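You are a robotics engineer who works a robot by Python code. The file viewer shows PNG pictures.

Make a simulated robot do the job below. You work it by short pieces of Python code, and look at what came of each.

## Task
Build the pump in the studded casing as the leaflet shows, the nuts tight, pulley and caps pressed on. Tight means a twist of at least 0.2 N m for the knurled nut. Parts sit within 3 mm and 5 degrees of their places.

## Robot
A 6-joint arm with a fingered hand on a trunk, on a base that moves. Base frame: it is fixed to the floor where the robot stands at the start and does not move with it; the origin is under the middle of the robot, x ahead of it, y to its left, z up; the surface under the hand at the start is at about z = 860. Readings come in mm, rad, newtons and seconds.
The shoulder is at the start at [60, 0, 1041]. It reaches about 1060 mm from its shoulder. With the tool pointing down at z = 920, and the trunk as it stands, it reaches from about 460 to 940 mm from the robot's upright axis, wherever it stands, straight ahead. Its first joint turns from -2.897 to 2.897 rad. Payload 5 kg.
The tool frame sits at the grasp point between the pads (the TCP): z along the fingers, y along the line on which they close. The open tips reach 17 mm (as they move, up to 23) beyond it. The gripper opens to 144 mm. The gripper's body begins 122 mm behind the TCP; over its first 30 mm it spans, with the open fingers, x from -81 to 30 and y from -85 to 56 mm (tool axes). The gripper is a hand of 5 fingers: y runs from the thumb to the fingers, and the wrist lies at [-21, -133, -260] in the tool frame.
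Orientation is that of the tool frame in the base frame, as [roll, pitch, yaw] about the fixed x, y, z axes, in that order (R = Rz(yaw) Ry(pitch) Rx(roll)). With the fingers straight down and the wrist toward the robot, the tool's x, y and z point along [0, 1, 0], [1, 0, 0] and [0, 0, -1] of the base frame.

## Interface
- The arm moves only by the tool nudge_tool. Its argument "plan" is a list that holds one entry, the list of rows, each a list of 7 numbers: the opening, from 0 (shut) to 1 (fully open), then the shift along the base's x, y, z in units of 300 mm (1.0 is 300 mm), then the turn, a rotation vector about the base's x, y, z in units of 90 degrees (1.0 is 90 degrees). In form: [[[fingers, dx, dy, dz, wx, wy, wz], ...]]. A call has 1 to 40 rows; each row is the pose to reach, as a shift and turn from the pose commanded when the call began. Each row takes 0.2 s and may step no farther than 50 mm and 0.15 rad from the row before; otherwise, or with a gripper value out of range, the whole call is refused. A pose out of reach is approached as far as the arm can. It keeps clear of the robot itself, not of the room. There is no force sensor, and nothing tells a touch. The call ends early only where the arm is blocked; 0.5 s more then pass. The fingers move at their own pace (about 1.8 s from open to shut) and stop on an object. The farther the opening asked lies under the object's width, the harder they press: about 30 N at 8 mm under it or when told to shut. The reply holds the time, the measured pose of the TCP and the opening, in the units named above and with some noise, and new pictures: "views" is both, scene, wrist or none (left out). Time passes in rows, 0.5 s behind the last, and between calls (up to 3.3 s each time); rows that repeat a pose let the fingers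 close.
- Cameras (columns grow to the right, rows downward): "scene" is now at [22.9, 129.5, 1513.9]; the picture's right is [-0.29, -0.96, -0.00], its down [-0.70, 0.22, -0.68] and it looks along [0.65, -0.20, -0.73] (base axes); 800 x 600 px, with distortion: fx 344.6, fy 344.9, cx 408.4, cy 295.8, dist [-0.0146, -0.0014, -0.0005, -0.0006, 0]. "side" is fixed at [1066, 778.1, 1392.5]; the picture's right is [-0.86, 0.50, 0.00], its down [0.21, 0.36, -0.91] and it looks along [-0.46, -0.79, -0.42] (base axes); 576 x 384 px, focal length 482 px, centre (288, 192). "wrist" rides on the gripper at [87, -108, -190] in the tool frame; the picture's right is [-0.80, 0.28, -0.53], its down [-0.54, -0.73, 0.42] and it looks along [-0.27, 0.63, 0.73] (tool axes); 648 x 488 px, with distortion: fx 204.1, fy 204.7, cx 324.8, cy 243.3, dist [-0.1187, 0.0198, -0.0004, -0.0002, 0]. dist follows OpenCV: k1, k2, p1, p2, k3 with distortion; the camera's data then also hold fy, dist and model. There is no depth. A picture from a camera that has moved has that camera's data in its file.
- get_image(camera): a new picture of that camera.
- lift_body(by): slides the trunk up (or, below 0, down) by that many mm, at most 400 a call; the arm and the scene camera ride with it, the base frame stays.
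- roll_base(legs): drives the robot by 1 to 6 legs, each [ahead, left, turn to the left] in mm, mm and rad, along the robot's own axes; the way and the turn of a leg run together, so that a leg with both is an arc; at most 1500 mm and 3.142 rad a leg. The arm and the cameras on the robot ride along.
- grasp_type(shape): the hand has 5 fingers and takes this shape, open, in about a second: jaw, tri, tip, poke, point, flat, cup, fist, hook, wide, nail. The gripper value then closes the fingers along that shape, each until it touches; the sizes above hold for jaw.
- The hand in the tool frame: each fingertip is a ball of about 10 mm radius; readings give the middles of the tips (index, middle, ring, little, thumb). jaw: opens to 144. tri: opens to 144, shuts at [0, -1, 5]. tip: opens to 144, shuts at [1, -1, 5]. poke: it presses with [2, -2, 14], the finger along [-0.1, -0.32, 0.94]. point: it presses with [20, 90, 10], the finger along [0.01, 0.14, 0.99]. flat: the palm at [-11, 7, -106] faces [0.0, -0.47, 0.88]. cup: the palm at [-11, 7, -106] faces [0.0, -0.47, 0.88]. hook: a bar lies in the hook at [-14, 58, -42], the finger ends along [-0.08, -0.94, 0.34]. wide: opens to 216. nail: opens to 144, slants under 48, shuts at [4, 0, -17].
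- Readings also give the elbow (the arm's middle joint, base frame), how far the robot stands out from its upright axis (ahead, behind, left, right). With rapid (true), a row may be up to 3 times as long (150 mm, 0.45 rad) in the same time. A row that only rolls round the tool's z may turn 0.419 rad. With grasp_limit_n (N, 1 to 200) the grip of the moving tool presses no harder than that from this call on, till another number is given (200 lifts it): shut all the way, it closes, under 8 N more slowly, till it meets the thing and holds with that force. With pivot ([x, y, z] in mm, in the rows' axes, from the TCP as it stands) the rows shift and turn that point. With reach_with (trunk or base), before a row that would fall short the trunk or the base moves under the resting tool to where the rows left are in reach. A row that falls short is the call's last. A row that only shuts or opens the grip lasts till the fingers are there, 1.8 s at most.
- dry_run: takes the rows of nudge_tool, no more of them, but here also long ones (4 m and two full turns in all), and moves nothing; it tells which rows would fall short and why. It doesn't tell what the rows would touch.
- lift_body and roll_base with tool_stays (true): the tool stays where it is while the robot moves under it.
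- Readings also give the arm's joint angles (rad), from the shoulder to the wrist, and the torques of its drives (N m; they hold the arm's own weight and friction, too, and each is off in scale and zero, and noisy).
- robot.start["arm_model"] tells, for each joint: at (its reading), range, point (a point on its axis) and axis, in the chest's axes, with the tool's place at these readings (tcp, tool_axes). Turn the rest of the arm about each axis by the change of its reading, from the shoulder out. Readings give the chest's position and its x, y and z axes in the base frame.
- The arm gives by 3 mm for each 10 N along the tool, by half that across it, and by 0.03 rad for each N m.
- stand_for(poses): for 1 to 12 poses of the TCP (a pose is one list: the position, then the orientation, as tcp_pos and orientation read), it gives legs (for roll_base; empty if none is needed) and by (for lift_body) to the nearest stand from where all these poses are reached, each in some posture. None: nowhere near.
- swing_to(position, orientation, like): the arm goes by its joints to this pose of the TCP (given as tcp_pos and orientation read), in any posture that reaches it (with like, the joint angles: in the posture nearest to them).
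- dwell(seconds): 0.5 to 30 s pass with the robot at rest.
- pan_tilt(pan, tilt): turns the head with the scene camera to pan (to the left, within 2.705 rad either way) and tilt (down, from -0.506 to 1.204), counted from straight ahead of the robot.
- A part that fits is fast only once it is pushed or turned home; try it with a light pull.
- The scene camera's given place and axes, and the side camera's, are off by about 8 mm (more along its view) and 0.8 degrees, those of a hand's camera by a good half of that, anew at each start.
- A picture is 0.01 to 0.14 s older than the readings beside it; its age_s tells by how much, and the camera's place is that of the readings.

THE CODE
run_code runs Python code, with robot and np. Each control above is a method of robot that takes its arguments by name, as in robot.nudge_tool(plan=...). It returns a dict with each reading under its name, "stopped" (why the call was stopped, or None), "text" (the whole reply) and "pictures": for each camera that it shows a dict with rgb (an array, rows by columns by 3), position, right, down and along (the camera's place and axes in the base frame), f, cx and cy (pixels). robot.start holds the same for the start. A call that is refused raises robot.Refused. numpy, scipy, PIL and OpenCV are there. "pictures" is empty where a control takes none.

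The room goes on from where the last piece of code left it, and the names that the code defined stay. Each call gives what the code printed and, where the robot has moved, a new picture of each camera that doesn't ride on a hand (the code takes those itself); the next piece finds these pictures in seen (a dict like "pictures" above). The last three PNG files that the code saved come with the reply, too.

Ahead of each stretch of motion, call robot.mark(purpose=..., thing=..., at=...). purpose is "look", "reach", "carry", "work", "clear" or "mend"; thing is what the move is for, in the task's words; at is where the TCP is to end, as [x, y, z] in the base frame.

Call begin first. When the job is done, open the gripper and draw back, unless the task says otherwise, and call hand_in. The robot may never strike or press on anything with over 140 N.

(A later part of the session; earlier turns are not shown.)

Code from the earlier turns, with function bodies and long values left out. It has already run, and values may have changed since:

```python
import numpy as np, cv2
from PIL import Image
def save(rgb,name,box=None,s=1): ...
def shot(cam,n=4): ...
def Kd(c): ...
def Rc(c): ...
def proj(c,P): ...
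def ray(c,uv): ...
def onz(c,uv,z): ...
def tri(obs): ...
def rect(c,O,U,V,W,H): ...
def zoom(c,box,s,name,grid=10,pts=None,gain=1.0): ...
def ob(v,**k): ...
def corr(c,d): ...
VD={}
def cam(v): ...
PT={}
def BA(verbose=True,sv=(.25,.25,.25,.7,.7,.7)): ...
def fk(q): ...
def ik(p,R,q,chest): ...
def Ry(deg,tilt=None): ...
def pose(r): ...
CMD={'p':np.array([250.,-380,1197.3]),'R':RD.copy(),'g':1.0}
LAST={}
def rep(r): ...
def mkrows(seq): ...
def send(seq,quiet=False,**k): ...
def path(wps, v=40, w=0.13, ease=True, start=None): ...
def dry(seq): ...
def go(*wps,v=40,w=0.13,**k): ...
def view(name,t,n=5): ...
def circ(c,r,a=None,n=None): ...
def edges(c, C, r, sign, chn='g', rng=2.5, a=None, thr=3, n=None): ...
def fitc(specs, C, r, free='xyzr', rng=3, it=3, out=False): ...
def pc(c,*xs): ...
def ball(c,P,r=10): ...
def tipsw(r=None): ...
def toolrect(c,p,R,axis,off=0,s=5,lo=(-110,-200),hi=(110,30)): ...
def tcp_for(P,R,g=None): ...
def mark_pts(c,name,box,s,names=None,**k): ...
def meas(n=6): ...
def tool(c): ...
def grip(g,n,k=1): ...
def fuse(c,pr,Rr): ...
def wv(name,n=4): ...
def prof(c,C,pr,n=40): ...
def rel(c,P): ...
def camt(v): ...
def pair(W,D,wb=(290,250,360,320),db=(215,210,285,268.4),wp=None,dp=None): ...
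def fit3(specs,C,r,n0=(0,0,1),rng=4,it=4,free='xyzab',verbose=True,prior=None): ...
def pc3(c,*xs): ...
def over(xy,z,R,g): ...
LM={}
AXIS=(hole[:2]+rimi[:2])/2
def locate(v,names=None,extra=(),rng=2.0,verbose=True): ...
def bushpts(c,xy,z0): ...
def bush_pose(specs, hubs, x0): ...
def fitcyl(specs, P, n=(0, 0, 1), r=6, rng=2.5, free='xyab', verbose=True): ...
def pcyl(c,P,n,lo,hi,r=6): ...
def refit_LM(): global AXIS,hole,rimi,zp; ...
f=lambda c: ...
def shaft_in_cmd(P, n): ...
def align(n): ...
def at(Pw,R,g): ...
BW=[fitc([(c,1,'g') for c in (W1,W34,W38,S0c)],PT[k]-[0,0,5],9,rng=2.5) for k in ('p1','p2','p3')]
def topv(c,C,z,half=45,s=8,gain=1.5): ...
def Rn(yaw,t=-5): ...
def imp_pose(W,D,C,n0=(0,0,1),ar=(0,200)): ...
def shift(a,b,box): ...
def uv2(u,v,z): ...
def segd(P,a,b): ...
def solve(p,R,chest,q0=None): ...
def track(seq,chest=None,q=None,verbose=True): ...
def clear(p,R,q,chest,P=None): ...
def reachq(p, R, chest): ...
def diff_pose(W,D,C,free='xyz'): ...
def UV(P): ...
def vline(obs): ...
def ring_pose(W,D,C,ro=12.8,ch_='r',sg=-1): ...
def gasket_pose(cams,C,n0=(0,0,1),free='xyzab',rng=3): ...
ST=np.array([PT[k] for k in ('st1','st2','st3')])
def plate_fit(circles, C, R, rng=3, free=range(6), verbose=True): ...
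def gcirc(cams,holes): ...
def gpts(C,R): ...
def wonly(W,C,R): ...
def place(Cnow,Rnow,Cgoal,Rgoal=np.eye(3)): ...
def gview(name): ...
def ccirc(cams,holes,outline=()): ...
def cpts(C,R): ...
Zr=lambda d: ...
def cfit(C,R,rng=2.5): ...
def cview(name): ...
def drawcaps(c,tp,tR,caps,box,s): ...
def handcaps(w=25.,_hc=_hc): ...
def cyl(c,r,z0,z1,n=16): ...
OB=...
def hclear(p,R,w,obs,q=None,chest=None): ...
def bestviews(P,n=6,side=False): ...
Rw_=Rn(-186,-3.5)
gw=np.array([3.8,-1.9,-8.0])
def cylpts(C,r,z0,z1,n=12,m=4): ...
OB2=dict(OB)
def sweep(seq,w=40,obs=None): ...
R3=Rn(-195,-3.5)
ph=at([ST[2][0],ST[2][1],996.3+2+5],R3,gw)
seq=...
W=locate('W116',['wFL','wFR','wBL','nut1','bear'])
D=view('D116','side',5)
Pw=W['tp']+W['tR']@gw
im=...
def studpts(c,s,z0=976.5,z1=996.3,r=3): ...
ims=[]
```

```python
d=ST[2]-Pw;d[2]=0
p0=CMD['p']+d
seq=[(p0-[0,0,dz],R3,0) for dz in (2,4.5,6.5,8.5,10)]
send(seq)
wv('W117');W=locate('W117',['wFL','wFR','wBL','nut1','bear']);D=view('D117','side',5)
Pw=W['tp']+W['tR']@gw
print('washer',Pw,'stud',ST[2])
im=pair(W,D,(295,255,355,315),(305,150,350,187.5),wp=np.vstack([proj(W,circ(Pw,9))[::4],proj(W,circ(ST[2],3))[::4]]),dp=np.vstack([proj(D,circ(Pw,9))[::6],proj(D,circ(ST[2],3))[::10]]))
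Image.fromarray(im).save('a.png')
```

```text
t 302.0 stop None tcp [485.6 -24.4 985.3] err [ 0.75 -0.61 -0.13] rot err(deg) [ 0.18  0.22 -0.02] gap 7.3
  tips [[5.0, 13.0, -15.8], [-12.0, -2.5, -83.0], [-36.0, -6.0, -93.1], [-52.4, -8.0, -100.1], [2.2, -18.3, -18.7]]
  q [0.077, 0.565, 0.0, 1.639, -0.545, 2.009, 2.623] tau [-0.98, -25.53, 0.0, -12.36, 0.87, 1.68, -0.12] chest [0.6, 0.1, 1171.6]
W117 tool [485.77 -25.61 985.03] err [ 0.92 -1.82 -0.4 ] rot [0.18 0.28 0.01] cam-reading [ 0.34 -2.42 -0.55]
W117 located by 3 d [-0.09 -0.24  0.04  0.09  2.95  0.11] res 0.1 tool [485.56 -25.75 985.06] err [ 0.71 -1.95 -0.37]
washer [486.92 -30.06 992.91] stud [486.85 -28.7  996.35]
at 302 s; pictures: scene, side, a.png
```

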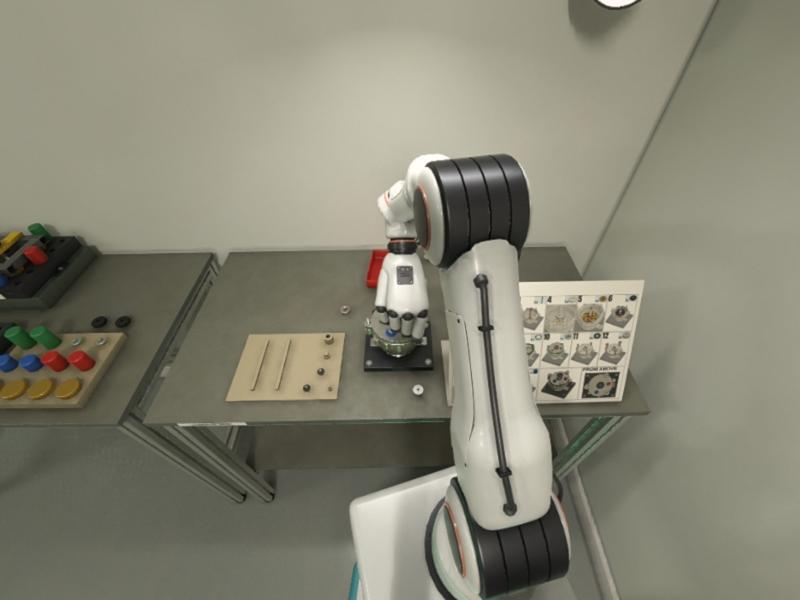

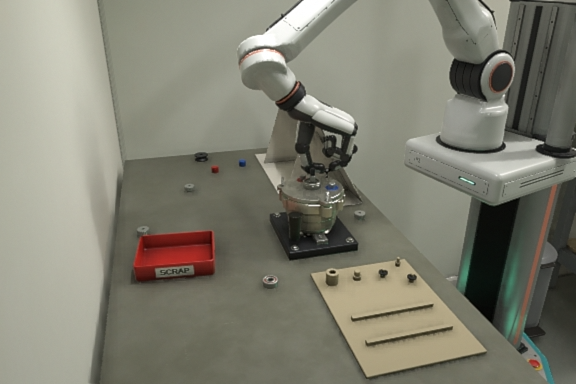

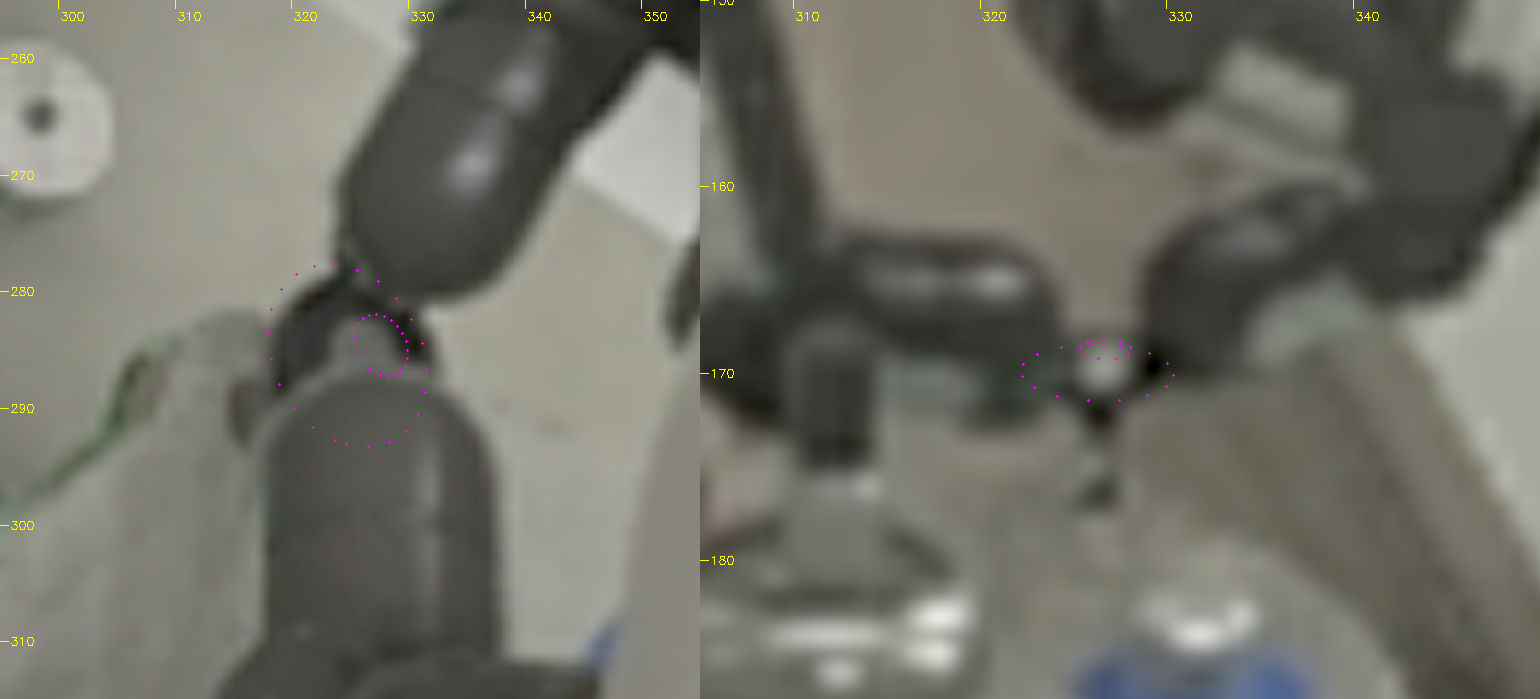

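```python
print(BW,PT)
p0=CMD['p'].copy()
robot.mark(purpose='clear',thing='black washer',at=[float(x) for x in p0+[0,0,25]])
gp=np.array([3.6,-1.8,-8.8])
P1=np.array([483.3,249.0,874.6])
hov=at(P1+[0,0,14],Rw_,gp)
rel_=[(p0,R3,0.13),(p0+[0,0,0.5],R3,0.14),(p0+[0,0,4],R3,0.15),(p0+[0,0,14],R3,0.16)]
seq=path([(p0+[-4,15,38],R3,0.18),((468,120,1015),Rn(-189,-3.5),0.195),(hov+[-3,-8,45],Rw_,0.195),(hov,Rw_,0.195)],v=36,w=0.1,start=rel_[-1])
sweep(rel_+seq,50)
send(rel_,quiet=True)
robot.mark(purpose='reach',thing='black washer',at=[float(x) for x in hov-[0,0,14]])
send(seq)
wv('W118');W=locate('W118',['wFL','wFR','wBL','nut1','bear']);D=view('D118','side',5)
print('washer in tool',rel(W,P1))
u=proj(D,P1)
im=pair(W,D,(290,255,350,315),(u[0]-22,u[1]-25,u[0]+23,u[1]+12.5),wp=proj(W,circ(P1,9))[::4],dp=proj(D,circ(P1,9))[::6])
Image.fromarray(im).save('a.png');Image.fromarray(zoom(D,(265,140,365,215),12,None,gain=1.2)).save('b.png')
```

```text
[array([483.28, 248.98, 874.54,   9.28]), array([519.25, 210.06, 873.74,   9.28]), array([468.04, 194.81, 874.75,   9.28])] {'bBL': array([703.99, 389.74, 863.17]), 'bBR': array([631.4 , 130.46, 863.19]), 'bFL': array([512.41, 442.65, 863.17]), 'bFR': array([439.11, 183.27, 863.22]), 'bear': array([711.13, 115.56, 870.74]), 'g1': array([596.21, 401.33, 874.48]), 'g2': array([635.36, 292.88, 874.48]), 'g3': array([527.62, 302.15, 874.44]), 'imp1': array([763.98, 211.14, 877.52]), 'lTL': array([ 489.49, -108.04, 1123.91]), 'nut1': array([400.32, -10.59, 873.89]), 'nut2': array([ 863.13, -193.72,  873.91]), 'scBR': array([579.85, -90.34, 879.56]), 'scFL': array([505.34,  87.68, 879.58]), 'shaft': array([ 613.66,  175.82, 1003.48]), 'st1': array([554.78,  69.44, 996.28]), 'st2': array([594.68, -38.6 , 996.28]), 'st3': array([486.85, -28.7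 , 996.35]), 'bush': array([700.09,   0.48, 876.69]), 'imp2': array([ 579.66, -366.76,  877.98]), 'lug2': array([550.61, -72.01, 964.45]), 'p1': array([482.98, 249.5 , 879.95]), 'p2': array([519.19, 210.79, 879.15]), 'p3': array([467.81, 194.87, 881.84]), 'pulley': array([ 577.4 , -575.79,  875.91]), 'scFR': array([464.07, -58.61, 879.59]), 'seal': array([ 484.  , -546.11,  869.95]), 'wpeg': array([565.19, 189.69, 880.7 ]), 'pBL': array([638.68,  64.07, 878.02]), 'pBR': array([ 589.65, -108.15,  878.  ]), 'pFL': array([495.25, 104.27, 878.02]), 'pFR': array([446.92, -67.44, 878.02]), 'scBL': array([620.91,  55.31, 879.56]), 'red': array([ 581.57, -455.96,  874.9 ]), 'blue': array([ 491.34, -460.98,  875.99]), 'nut3': array([ 692.  , -368.24,  874.02])}
16 rows {'leaf': (51, 0), 'shaft': (12, 6), 'boss': (13, 0), 'ports': (3, 0), 'cover': (14, 0), 'st1': (35, 7), 'st2': (34, 0), 'st3': (18, 0)} q [-0.42  0.86  0.    1.44 -0.23  1.8   2.97] step 0.08
t 306.9 stop None tcp [483.2 251.5 880.3] err [ 1.84 -1.32  0.37] rot err(deg) [-0.14  0.27  0.09] gap 27.3
  tips [[2.8, 24.5, -15.6], [-13.4, -5.3, -66.9], [-35.7, -10.5, -78.6], [-51.3, -12.5, -88.1], [3.1, -24.5, -17.6]]
  q [-0.424, 0.857, 0.0, 1.435, -0.23, 1.803, 2.969] tau [-0.23, -29.97, 0.11, -10.6, 1.05, 2.4, -0.03] chest [1.4, 2.5, 1171.3]
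W118 tool [483.26 251.86 879.94] err [ 1.9  -0.96  0.02] rot [-0.18  0.2   0.11] cam-reading [ 0.11  0.73 -0.71]
W118 located by 2 d [ 0.86 -0.14  1.27  0.09  0.1   0.28] res 0.2 tool [482.2  252.92 879.6 ] err [ 0.84  0.1  -0.32]
washer in tool [ 3.77 -1.82  4.91]
at 307 s; pictures: scene, side, a.png, b.png
```

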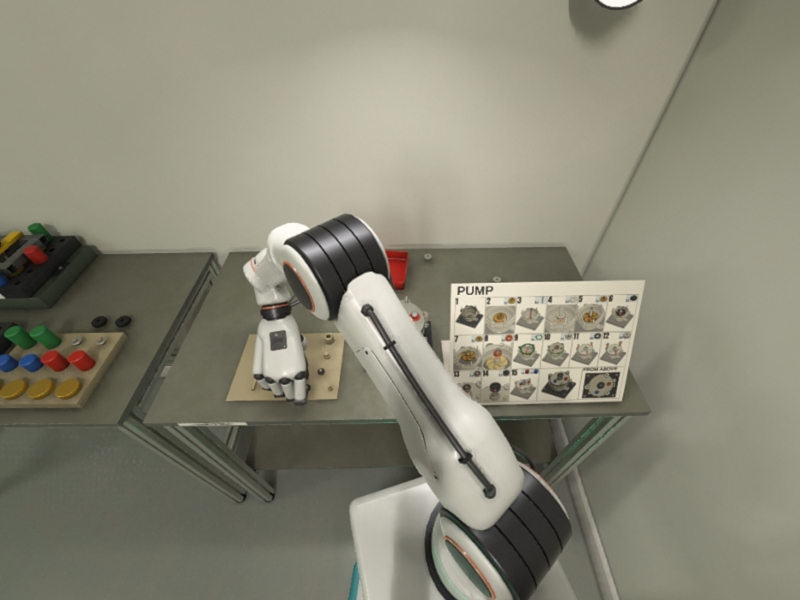

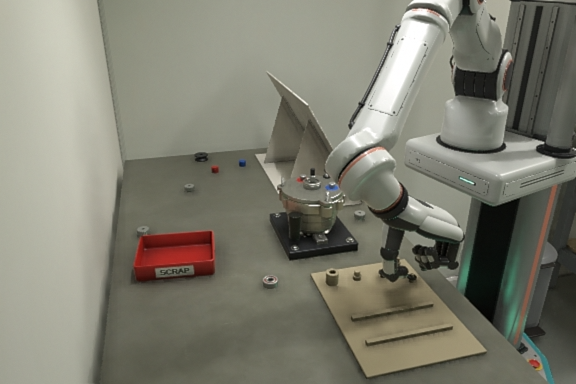

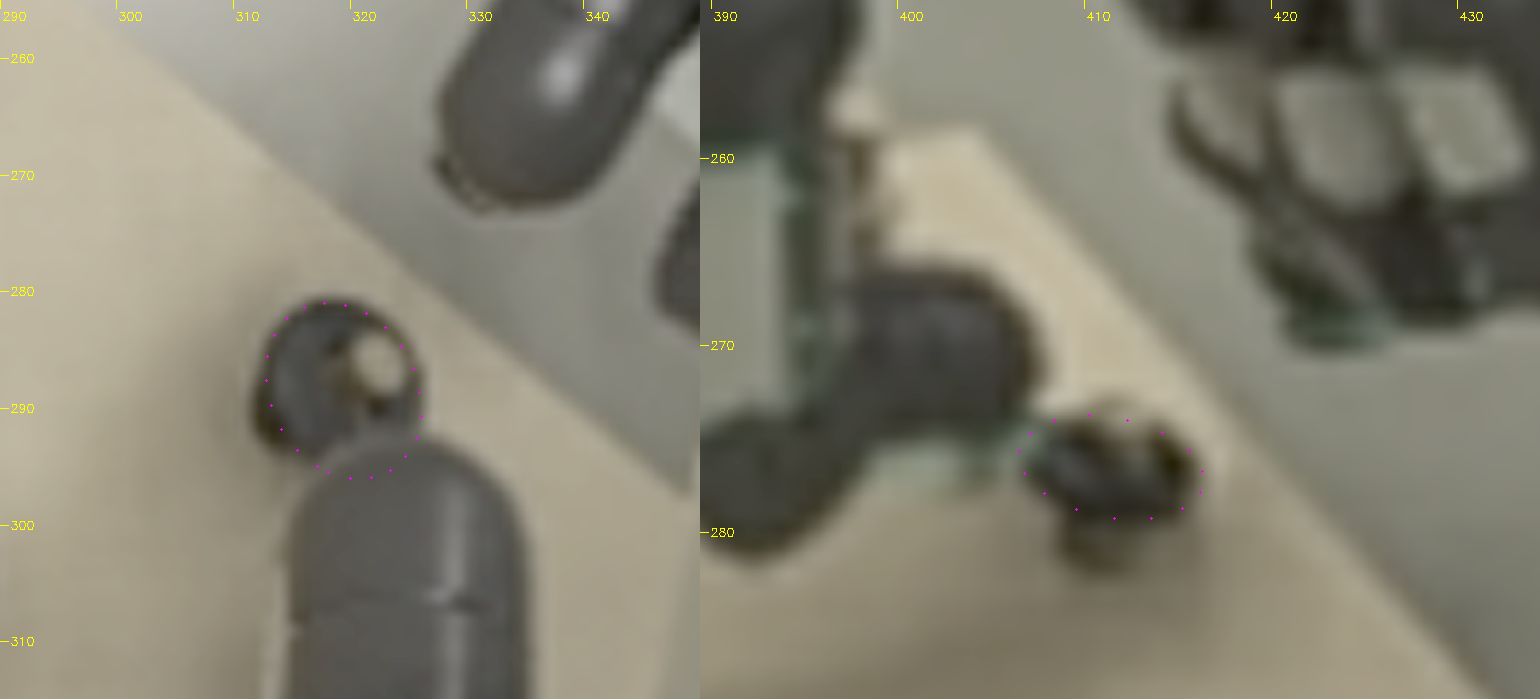

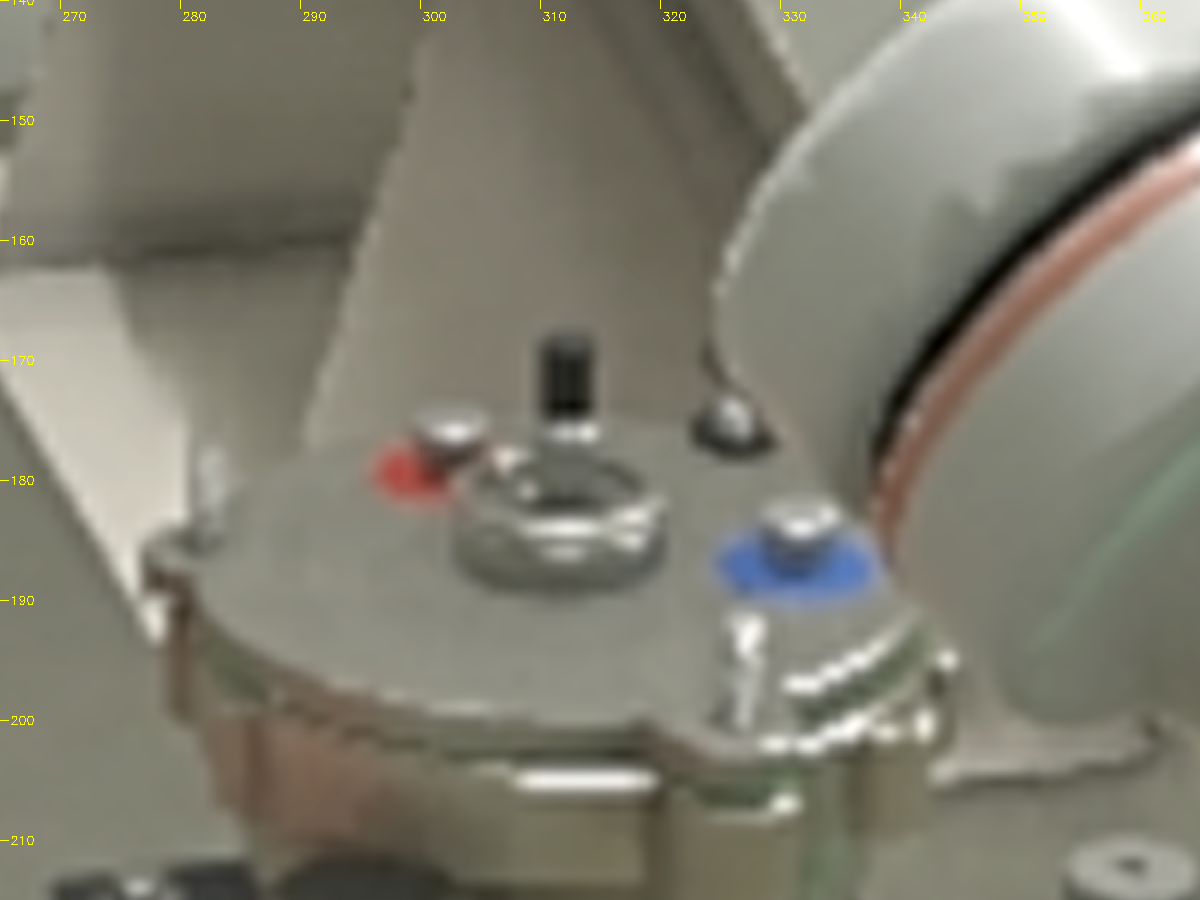

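```python
d=P1-(W['tp']+W['tR']@gp);print(d)
p0=CMD['p'].copy();pg=p0+d
dn=[(p0+np.r_[d[:2],d[2]*f],Rw_,0.195) for f in (0.4,0.8,1.0)]+[(pg,Rw_,0.195)]
cl=[(pg,Rw_,0)]*4
up=[(pg+[0,0,z],Rw_,0) for z in (3,7,12,19,27)]
send(dn+cl,grasp_limit_n=6)
robot.mark(purpose='carry',thing='black washer',at=[554.,73.,985.])
send(up)
wv('W119');W=locate('W119',['wFL','wFR','wBL','nut1','bear']);D=view('D119','side',5)
Pw=W['tp']+W['tR']@gw;u=proj(D,Pw)
im=pair(W,D,(305,265,345,305),(u[0]-14,u[1]-12,u[0]+14,u[1]+12),wp=np.vstack([proj(W,circ(Pw,9)),proj(W,circ(Pw,4.25))])[::4],dp=proj(D,circ(Pw,9))[::6])
Image.fromarray(im).save('a.png')
```

```text
[ -0.88  -0.13 -13.68]
t 309.6 stop None tcp [481.  251.5 868.3] err [ 0.52 -1.2   2.06] rot err(deg) [-0.01 -0.09  0.14] gap 9.3
  tips [[5.1, 13.2, -16.2], [-12.2, -5.6, -77.7], [-35.3, -9.6, -87.5], [-52.8, -10.3, -96.8], [3.5, -17.5, -17.9]]
  q [-0.422, 0.874, 0.0, 1.44, -0.213, 1.77, 2.974] tau [-0.27, -28.62, 0.1, -10.04, 0.9, 1.85, -0.02] chest [1.2, 2.4, 1171.3]
t 311.0 stop None tcp [480.7 249.5 893.8] err [ 0.22 -3.2   0.56] rot err(deg) [ 0.11 -0.1   0.14] gap 9.0
  tips [[5.1, 13.2, -16.2], [-12.2, -3.2, -83.3], [-35.8, -5.9, -92.2], [-52.6, -6.5, -99.4], [3.5, -17.5, -17.9]]
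  q [-0.421, 0.824, 0.0, 1.452, -0.237, 1.817, 2.962] tau [-0.73, -28.83, 0.4, -11.15, 0.9, 2.47, -0.02] chest [1.2, 2.4, 1171.2]
W119 tool [481.08 249.66 893.91] err [ 0.61 -3.04  0.67] rot [ 0.07 -0.07  0.07] cam-reading [0.76 0.31 0.22]
W119 located by 2 d [ 1.02  0.79  0.79  0.16 -0.06 -0.14] res 0.11 tool [481.   251.13 893.55] err [ 0.52 -1.57  0.31]
at 311 s; pictures: scene, side, a.png
```

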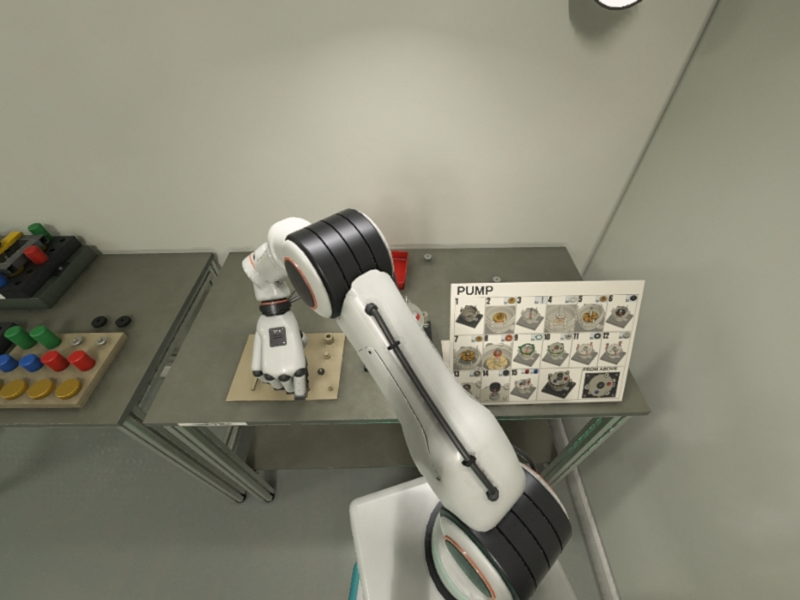

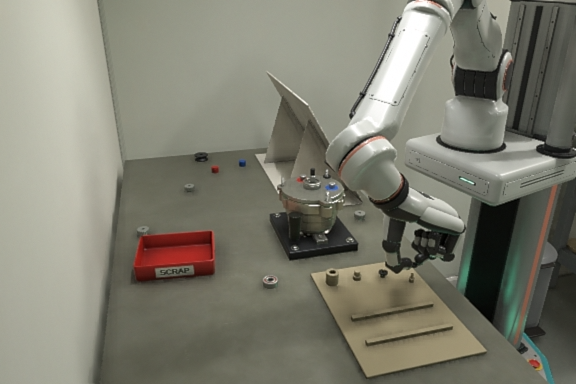

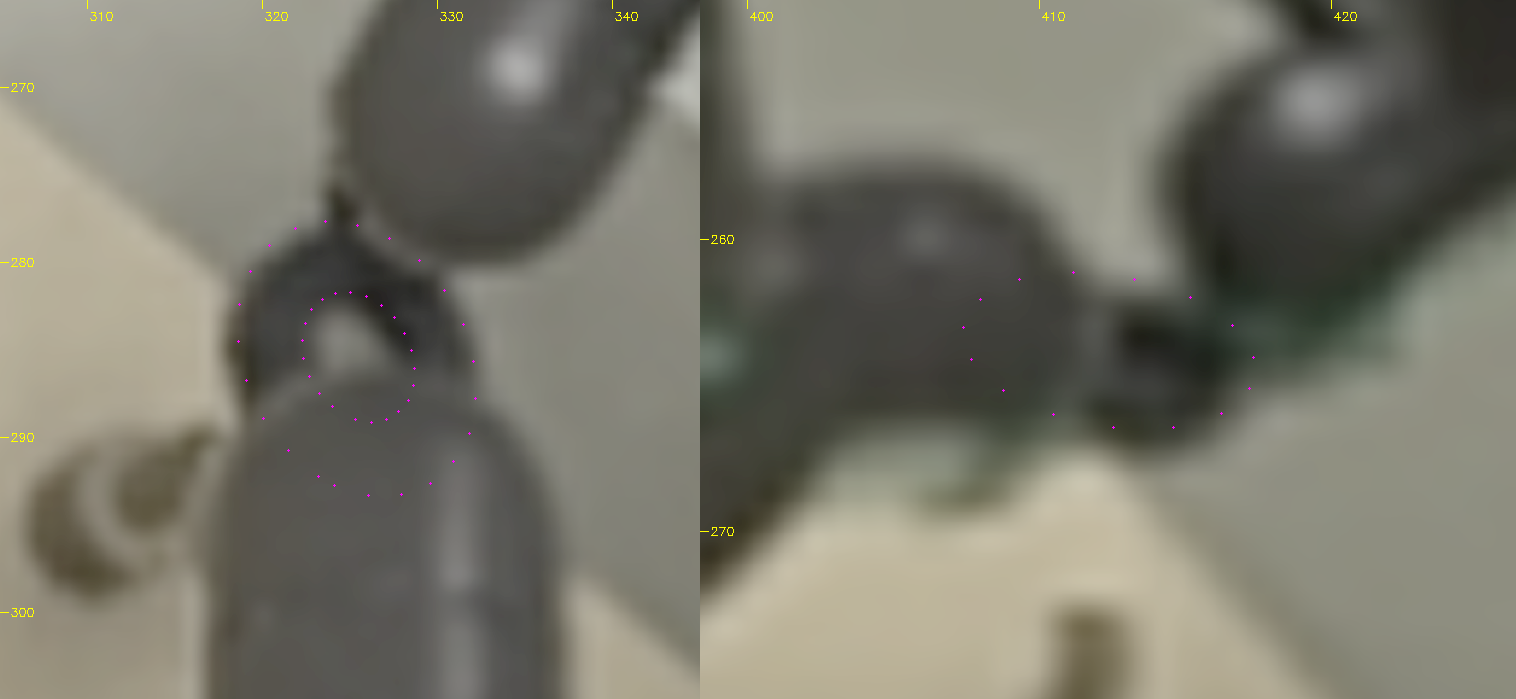

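```python
R1=Rn(-186,-3.5)
ph=at([ST[0][0],ST[0][1],996.3+2+5],R1,gw)+[-0.7,0.6,-0.3]
seq=path([((490,232,945),R1,0),((530,130,1012),R1,0),(ph+[-2,8,13],R1,0),(ph,R1,0)],v=30,w=0.1)
sweep(seq);print(ph)
send(seq,grasp_limit_n=6)
def lookw(n,s,gw=gw,r=9):
    global W,D,Pw
    wv('W%d'%n);W=locate('W%d'%n,['wFL','wFR','wBL','nut1','bear']);D=view('D%d'%n,'side',5)
    Pw=W['tp']+W['tR']@gw;u=proj(D,s)
    print('part',Pw,'stud',s)
    im=pair(W,D,(300,260,350,310),(u[0]-20,u[1]-17,u[0]+20,u[1]+17),wp=np.vstack([proj(W,circ(Pw,r))[::4],studpts(W,s)]),dp=np.vstack([proj(D,circ(Pw,r))[::6],studpts(D,s)]))
    Image.fromarray(im).save('a.png');Image.fromarray(W['rgb']).resize((1296,976)).save('b.png')
lookw(120,ST[0])
```

```text
11 rows {'leaf': (150, 10), 'shaft': (61, 10), 'boss': (52, 10), 'ports': (43, 10), 'cover': (25, 10), 'st1': (17, 10), 'st2': (90, 10), 'st3': (93, 10)} q [-0.12  0.73  0.    1.33 -0.63  2.21  2.56] step 0.06
[552.11  74.07 995.13]
t 313.6 stop None tcp [553.   72.9 995.2] err [ 0.89 -1.17  0.07] rot err(deg) [-0.   -0.03 -0.03] gap 9.1
  tips [[5.1, 13.2, -16.2], [-12.2, -3.2, -83.3], [-35.8, -5.9, -92.2], [-52.6, -6.5, -99.4], [3.1, -17.4, -17.9]]
  q [-0.12, 0.737, 0.0, 1.326, -0.635, 2.213, 2.557] tau [-0.26, -29.46, -0.35, -12.26, 0.61, 1.92, 0.04] chest [0.9, 1.6, 1171.3]
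W120 tool [553.67  72.18 995.57] err [ 1.56 -1.9   0.44] rot [0.05 0.07 0.  ] cam-reading [ 1.33 -1.45  0.74]
W120 located by 2 d [ 0.06  0.09  0.47  0.05  0.05 -4.9 ] res 0.1 tool [553.42  72.42 995.24] err [ 1.32 -1.65  0.1 ]
part [ 555.41   68.39 1003.1 ] stud [554.78  69.44 996.28]
at 314 s; pictures: scene, side, a.png, b.png
```

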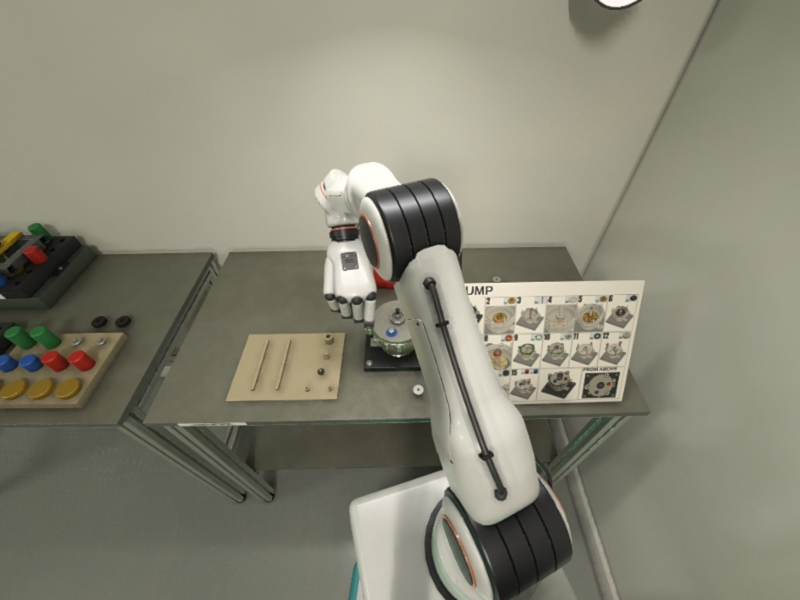

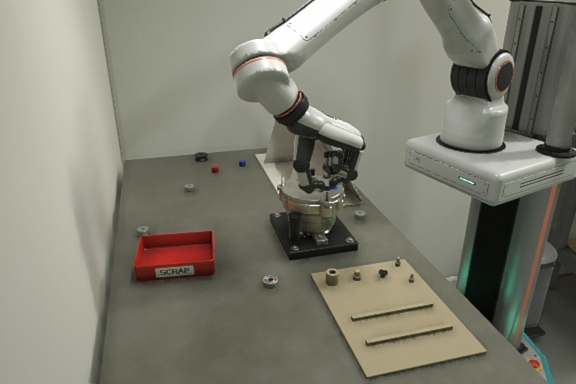

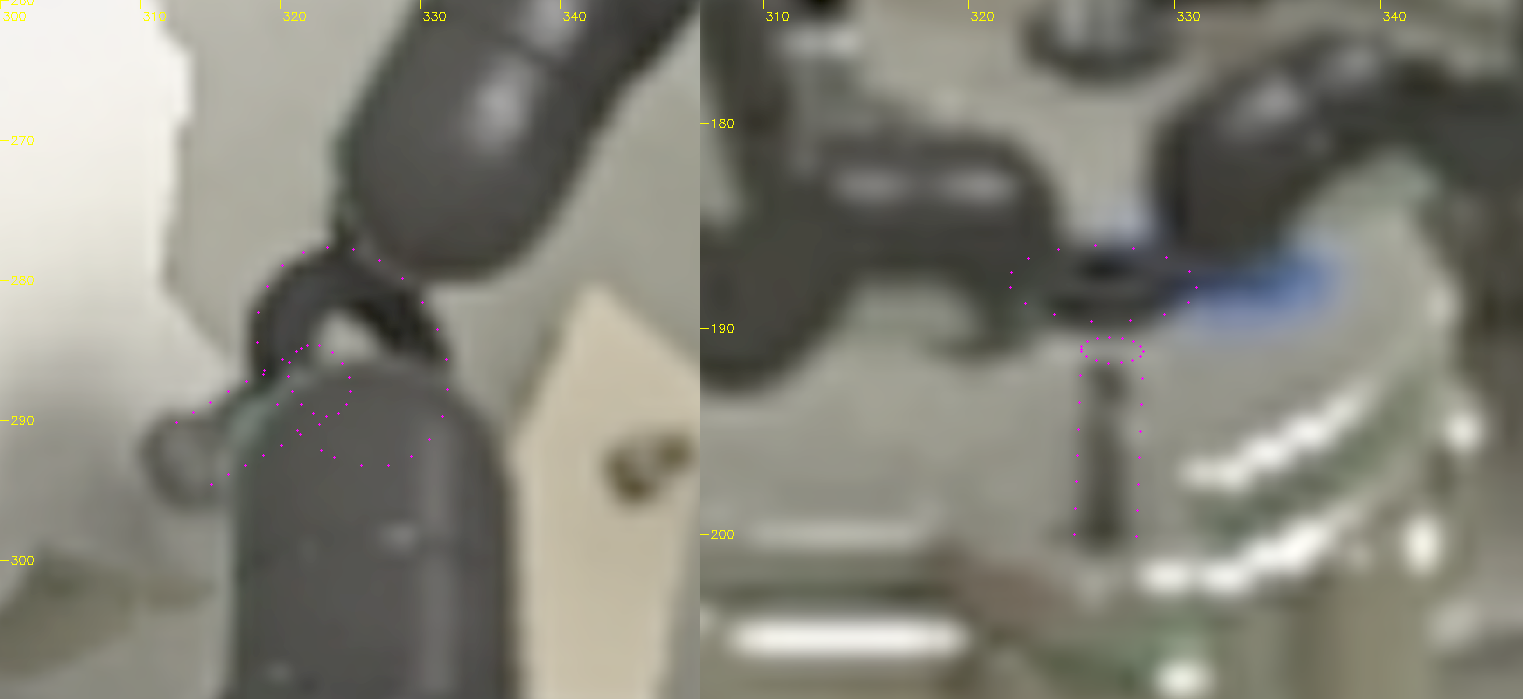

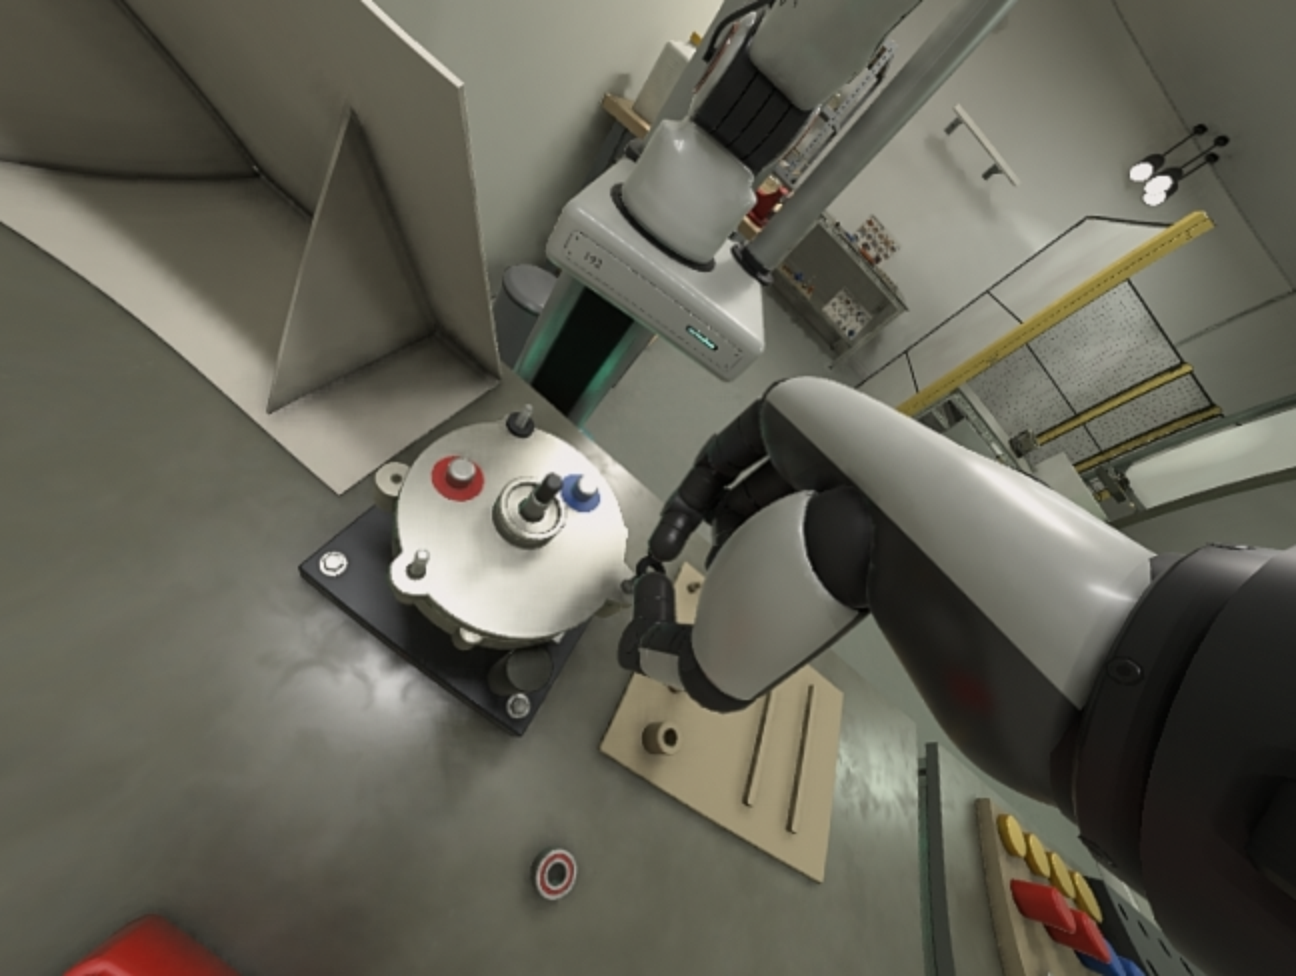

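```python
p0=CMD['p']+[-0.4,0.9,0]
send([(p0-[0,0,dz],R1,0) for dz in (2,4.5,6.5,9,12,15)])
lookw(121,ST[0])
```

```text
t 315.1 stop None tcp [552.3  73.7 981.2] err [ 0.59 -1.27  1.07] rot err(deg) [-0.12 -0.02  0.09] gap 9.5
  tips [[5.1, 13.2, -16.2], [-12.2, -3.2, -83.3], [-35.8, -5.9, -92.2], [-52.6, -6.5, -99.4], [3.1, -17.4, -17.9]]
  q [-0.124, 0.752, 0.0, 1.339, -0.607, 2.166, 2.585] tau [-0.51, -29.5, 0.02, -11.66, 0.7, 2.08, 0.03] chest [1.0, 1.6, 1171.2]
W121 tool [552.36  73.19 980.18] err [ 0.66 -1.78  0.05] rot [-0.05  0.02  0.08] cam-reading [ 0.13 -1.02 -2.04]
W121 located by 3 d [  5.42   1.51  -0.15   5.49 -16.35   0.28] res 0.21 tool [552.64  78.33 982.47] err [0.93 3.36 2.33]
part [554.62  74.31 990.34] stud [554.78  69.44 996.28]
at 315 s; pictures: scene, side, a.png, b.png
```

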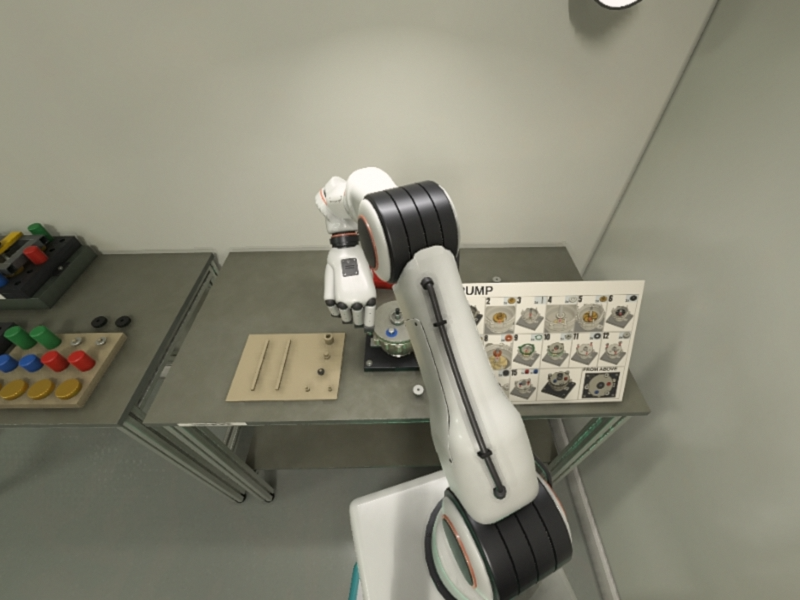

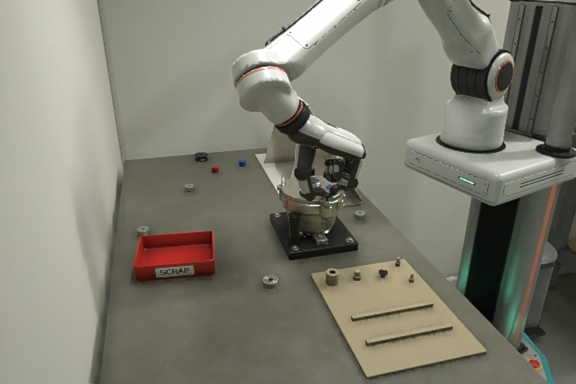

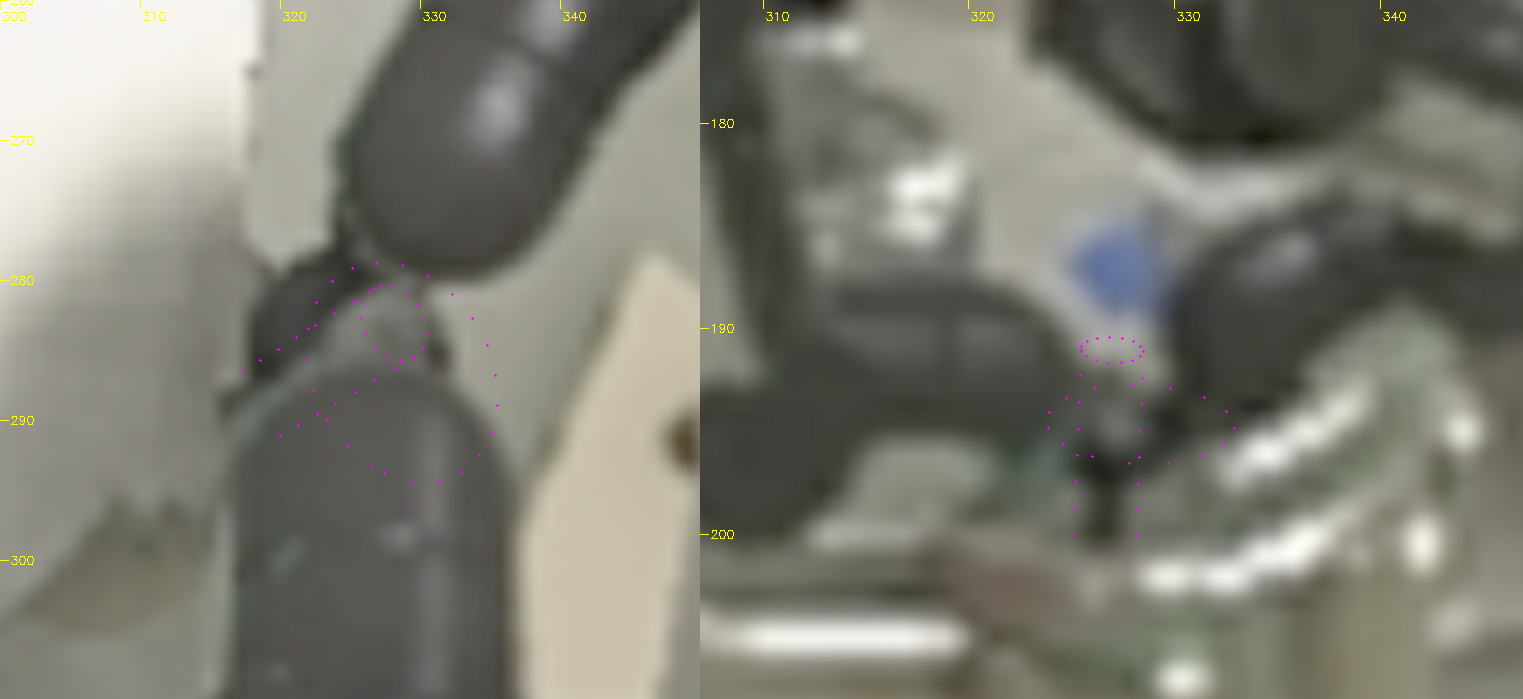

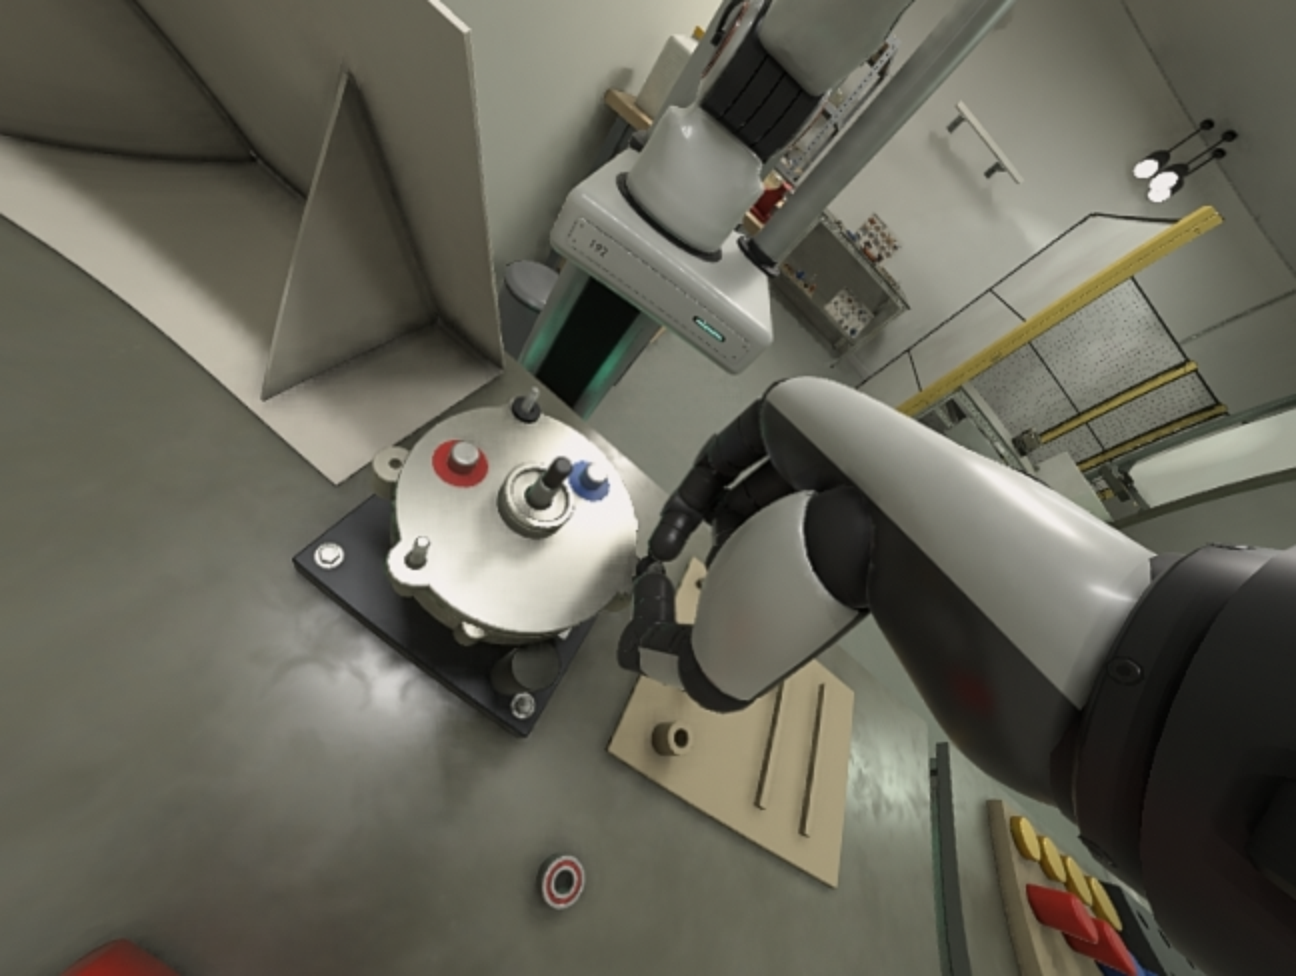

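```python
VD['W121']=np.zeros(6)
p0=CMD['p'].copy()
robot.mark(purpose='clear',thing='black washer',at=[float(x) for x in p0+[0,0,25]])
P2=np.array([519.25,210.1,874.3]);R2=Rn(-135,-3.5)
hov=at(P2+[0,0,14],R2,gp)+[-0.8,0.5,0]
rel_=[(p0,R1,0.13),(p0+[0,0,0.5],R1,0.14),(p0+[0,0,6],R1,0.15),(p0+[0,0,17],R1,0.16)]
seq=path([(p0+[-5,22,30],Rn(-180,-3.5),0.18),((528,170,975),Rn(-152,-3.5),0.195),(hov+[1,-5,35],R2,0.195),(hov,R2,0.195)],v=34,w=0.12,start=rel_[-1])
sweep(rel_+seq,50)
send(rel_,quiet=True)
robot.mark(purpose='reach',thing='black washer',at=[float(x) for x in hov-[0,0,14]])
send(seq)
wv('W122');W=locate('W122',['wFL','wFR','wBL','nut1','bear']);D=view('D122','side',5)
print('washer in tool',rel(W,P2))
u=proj(D,P2)
im=pair(W,D,(290,255,350,315),(u[0]-22,u[1]-25,u[0]+23,u[1]+12.5),wp=proj(W,circ(P2,9))[::4],dp=proj(D,circ(P2,9))[::6])
Image.fromarray(im).save('a.png');Image.fromarray(zoom(D,(265,140,365,215),12,None,gain=1.2)).save('b.png');Image.fromarray(W['rgb']).resize((1296,976)).save('c.png')
```

```text
15 rows {'leaf': (150, 0), 'shaft': (64, 0), 'boss': (51, 0), 'ports': (38, 0), 'cover': (13, 0), 'st1': (18, 0), 'st2': (90, 0), 'st3': (91, 0)} q [-0.55  0.88  0.    1.39 -0.76  1.9   2.35] step 0.08
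t 319.9 stop None tcp [514.8 211.4 880.2] err [ 0.55 -0.1   0.57] rot err(deg) [-0.1   0.26  0.02] gap 26.0
  tips [[4.5, 24.4, -14.8], [-12.6, -5.8, -66.9], [-35.0, -10.2, -77.7], [-52.0, -12.3, -87.9], [2.6, -25.0, -17.6]]
  q [-0.546, 0.878, 0.0, 1.393, -0.766, 1.902, 2.347] tau [0.4, -29.68, 0.27, -10.36, -0.42, 1.59, 0.05] chest [1.8, 2.2, 1172.5]
W122 tool [515.17 210.99 879.7 ] err [ 0.92 -0.51  0.07] rot [-0.16  0.19 -0.01] cam-reading [ 0.74 -0.83 -1.  ]
W122 located by 5 d [ 0.43 -0.33 -0.26  0.02  0.42  0.5 ] res 0.2 tool [514.99 210.94 880.27] err [ 0.74 -0.56  0.64]
washer in tool [ 3.61 -2.8   5.8 ]
at 320 s; pictures: scene, side, a.png, b.png, c.png
```

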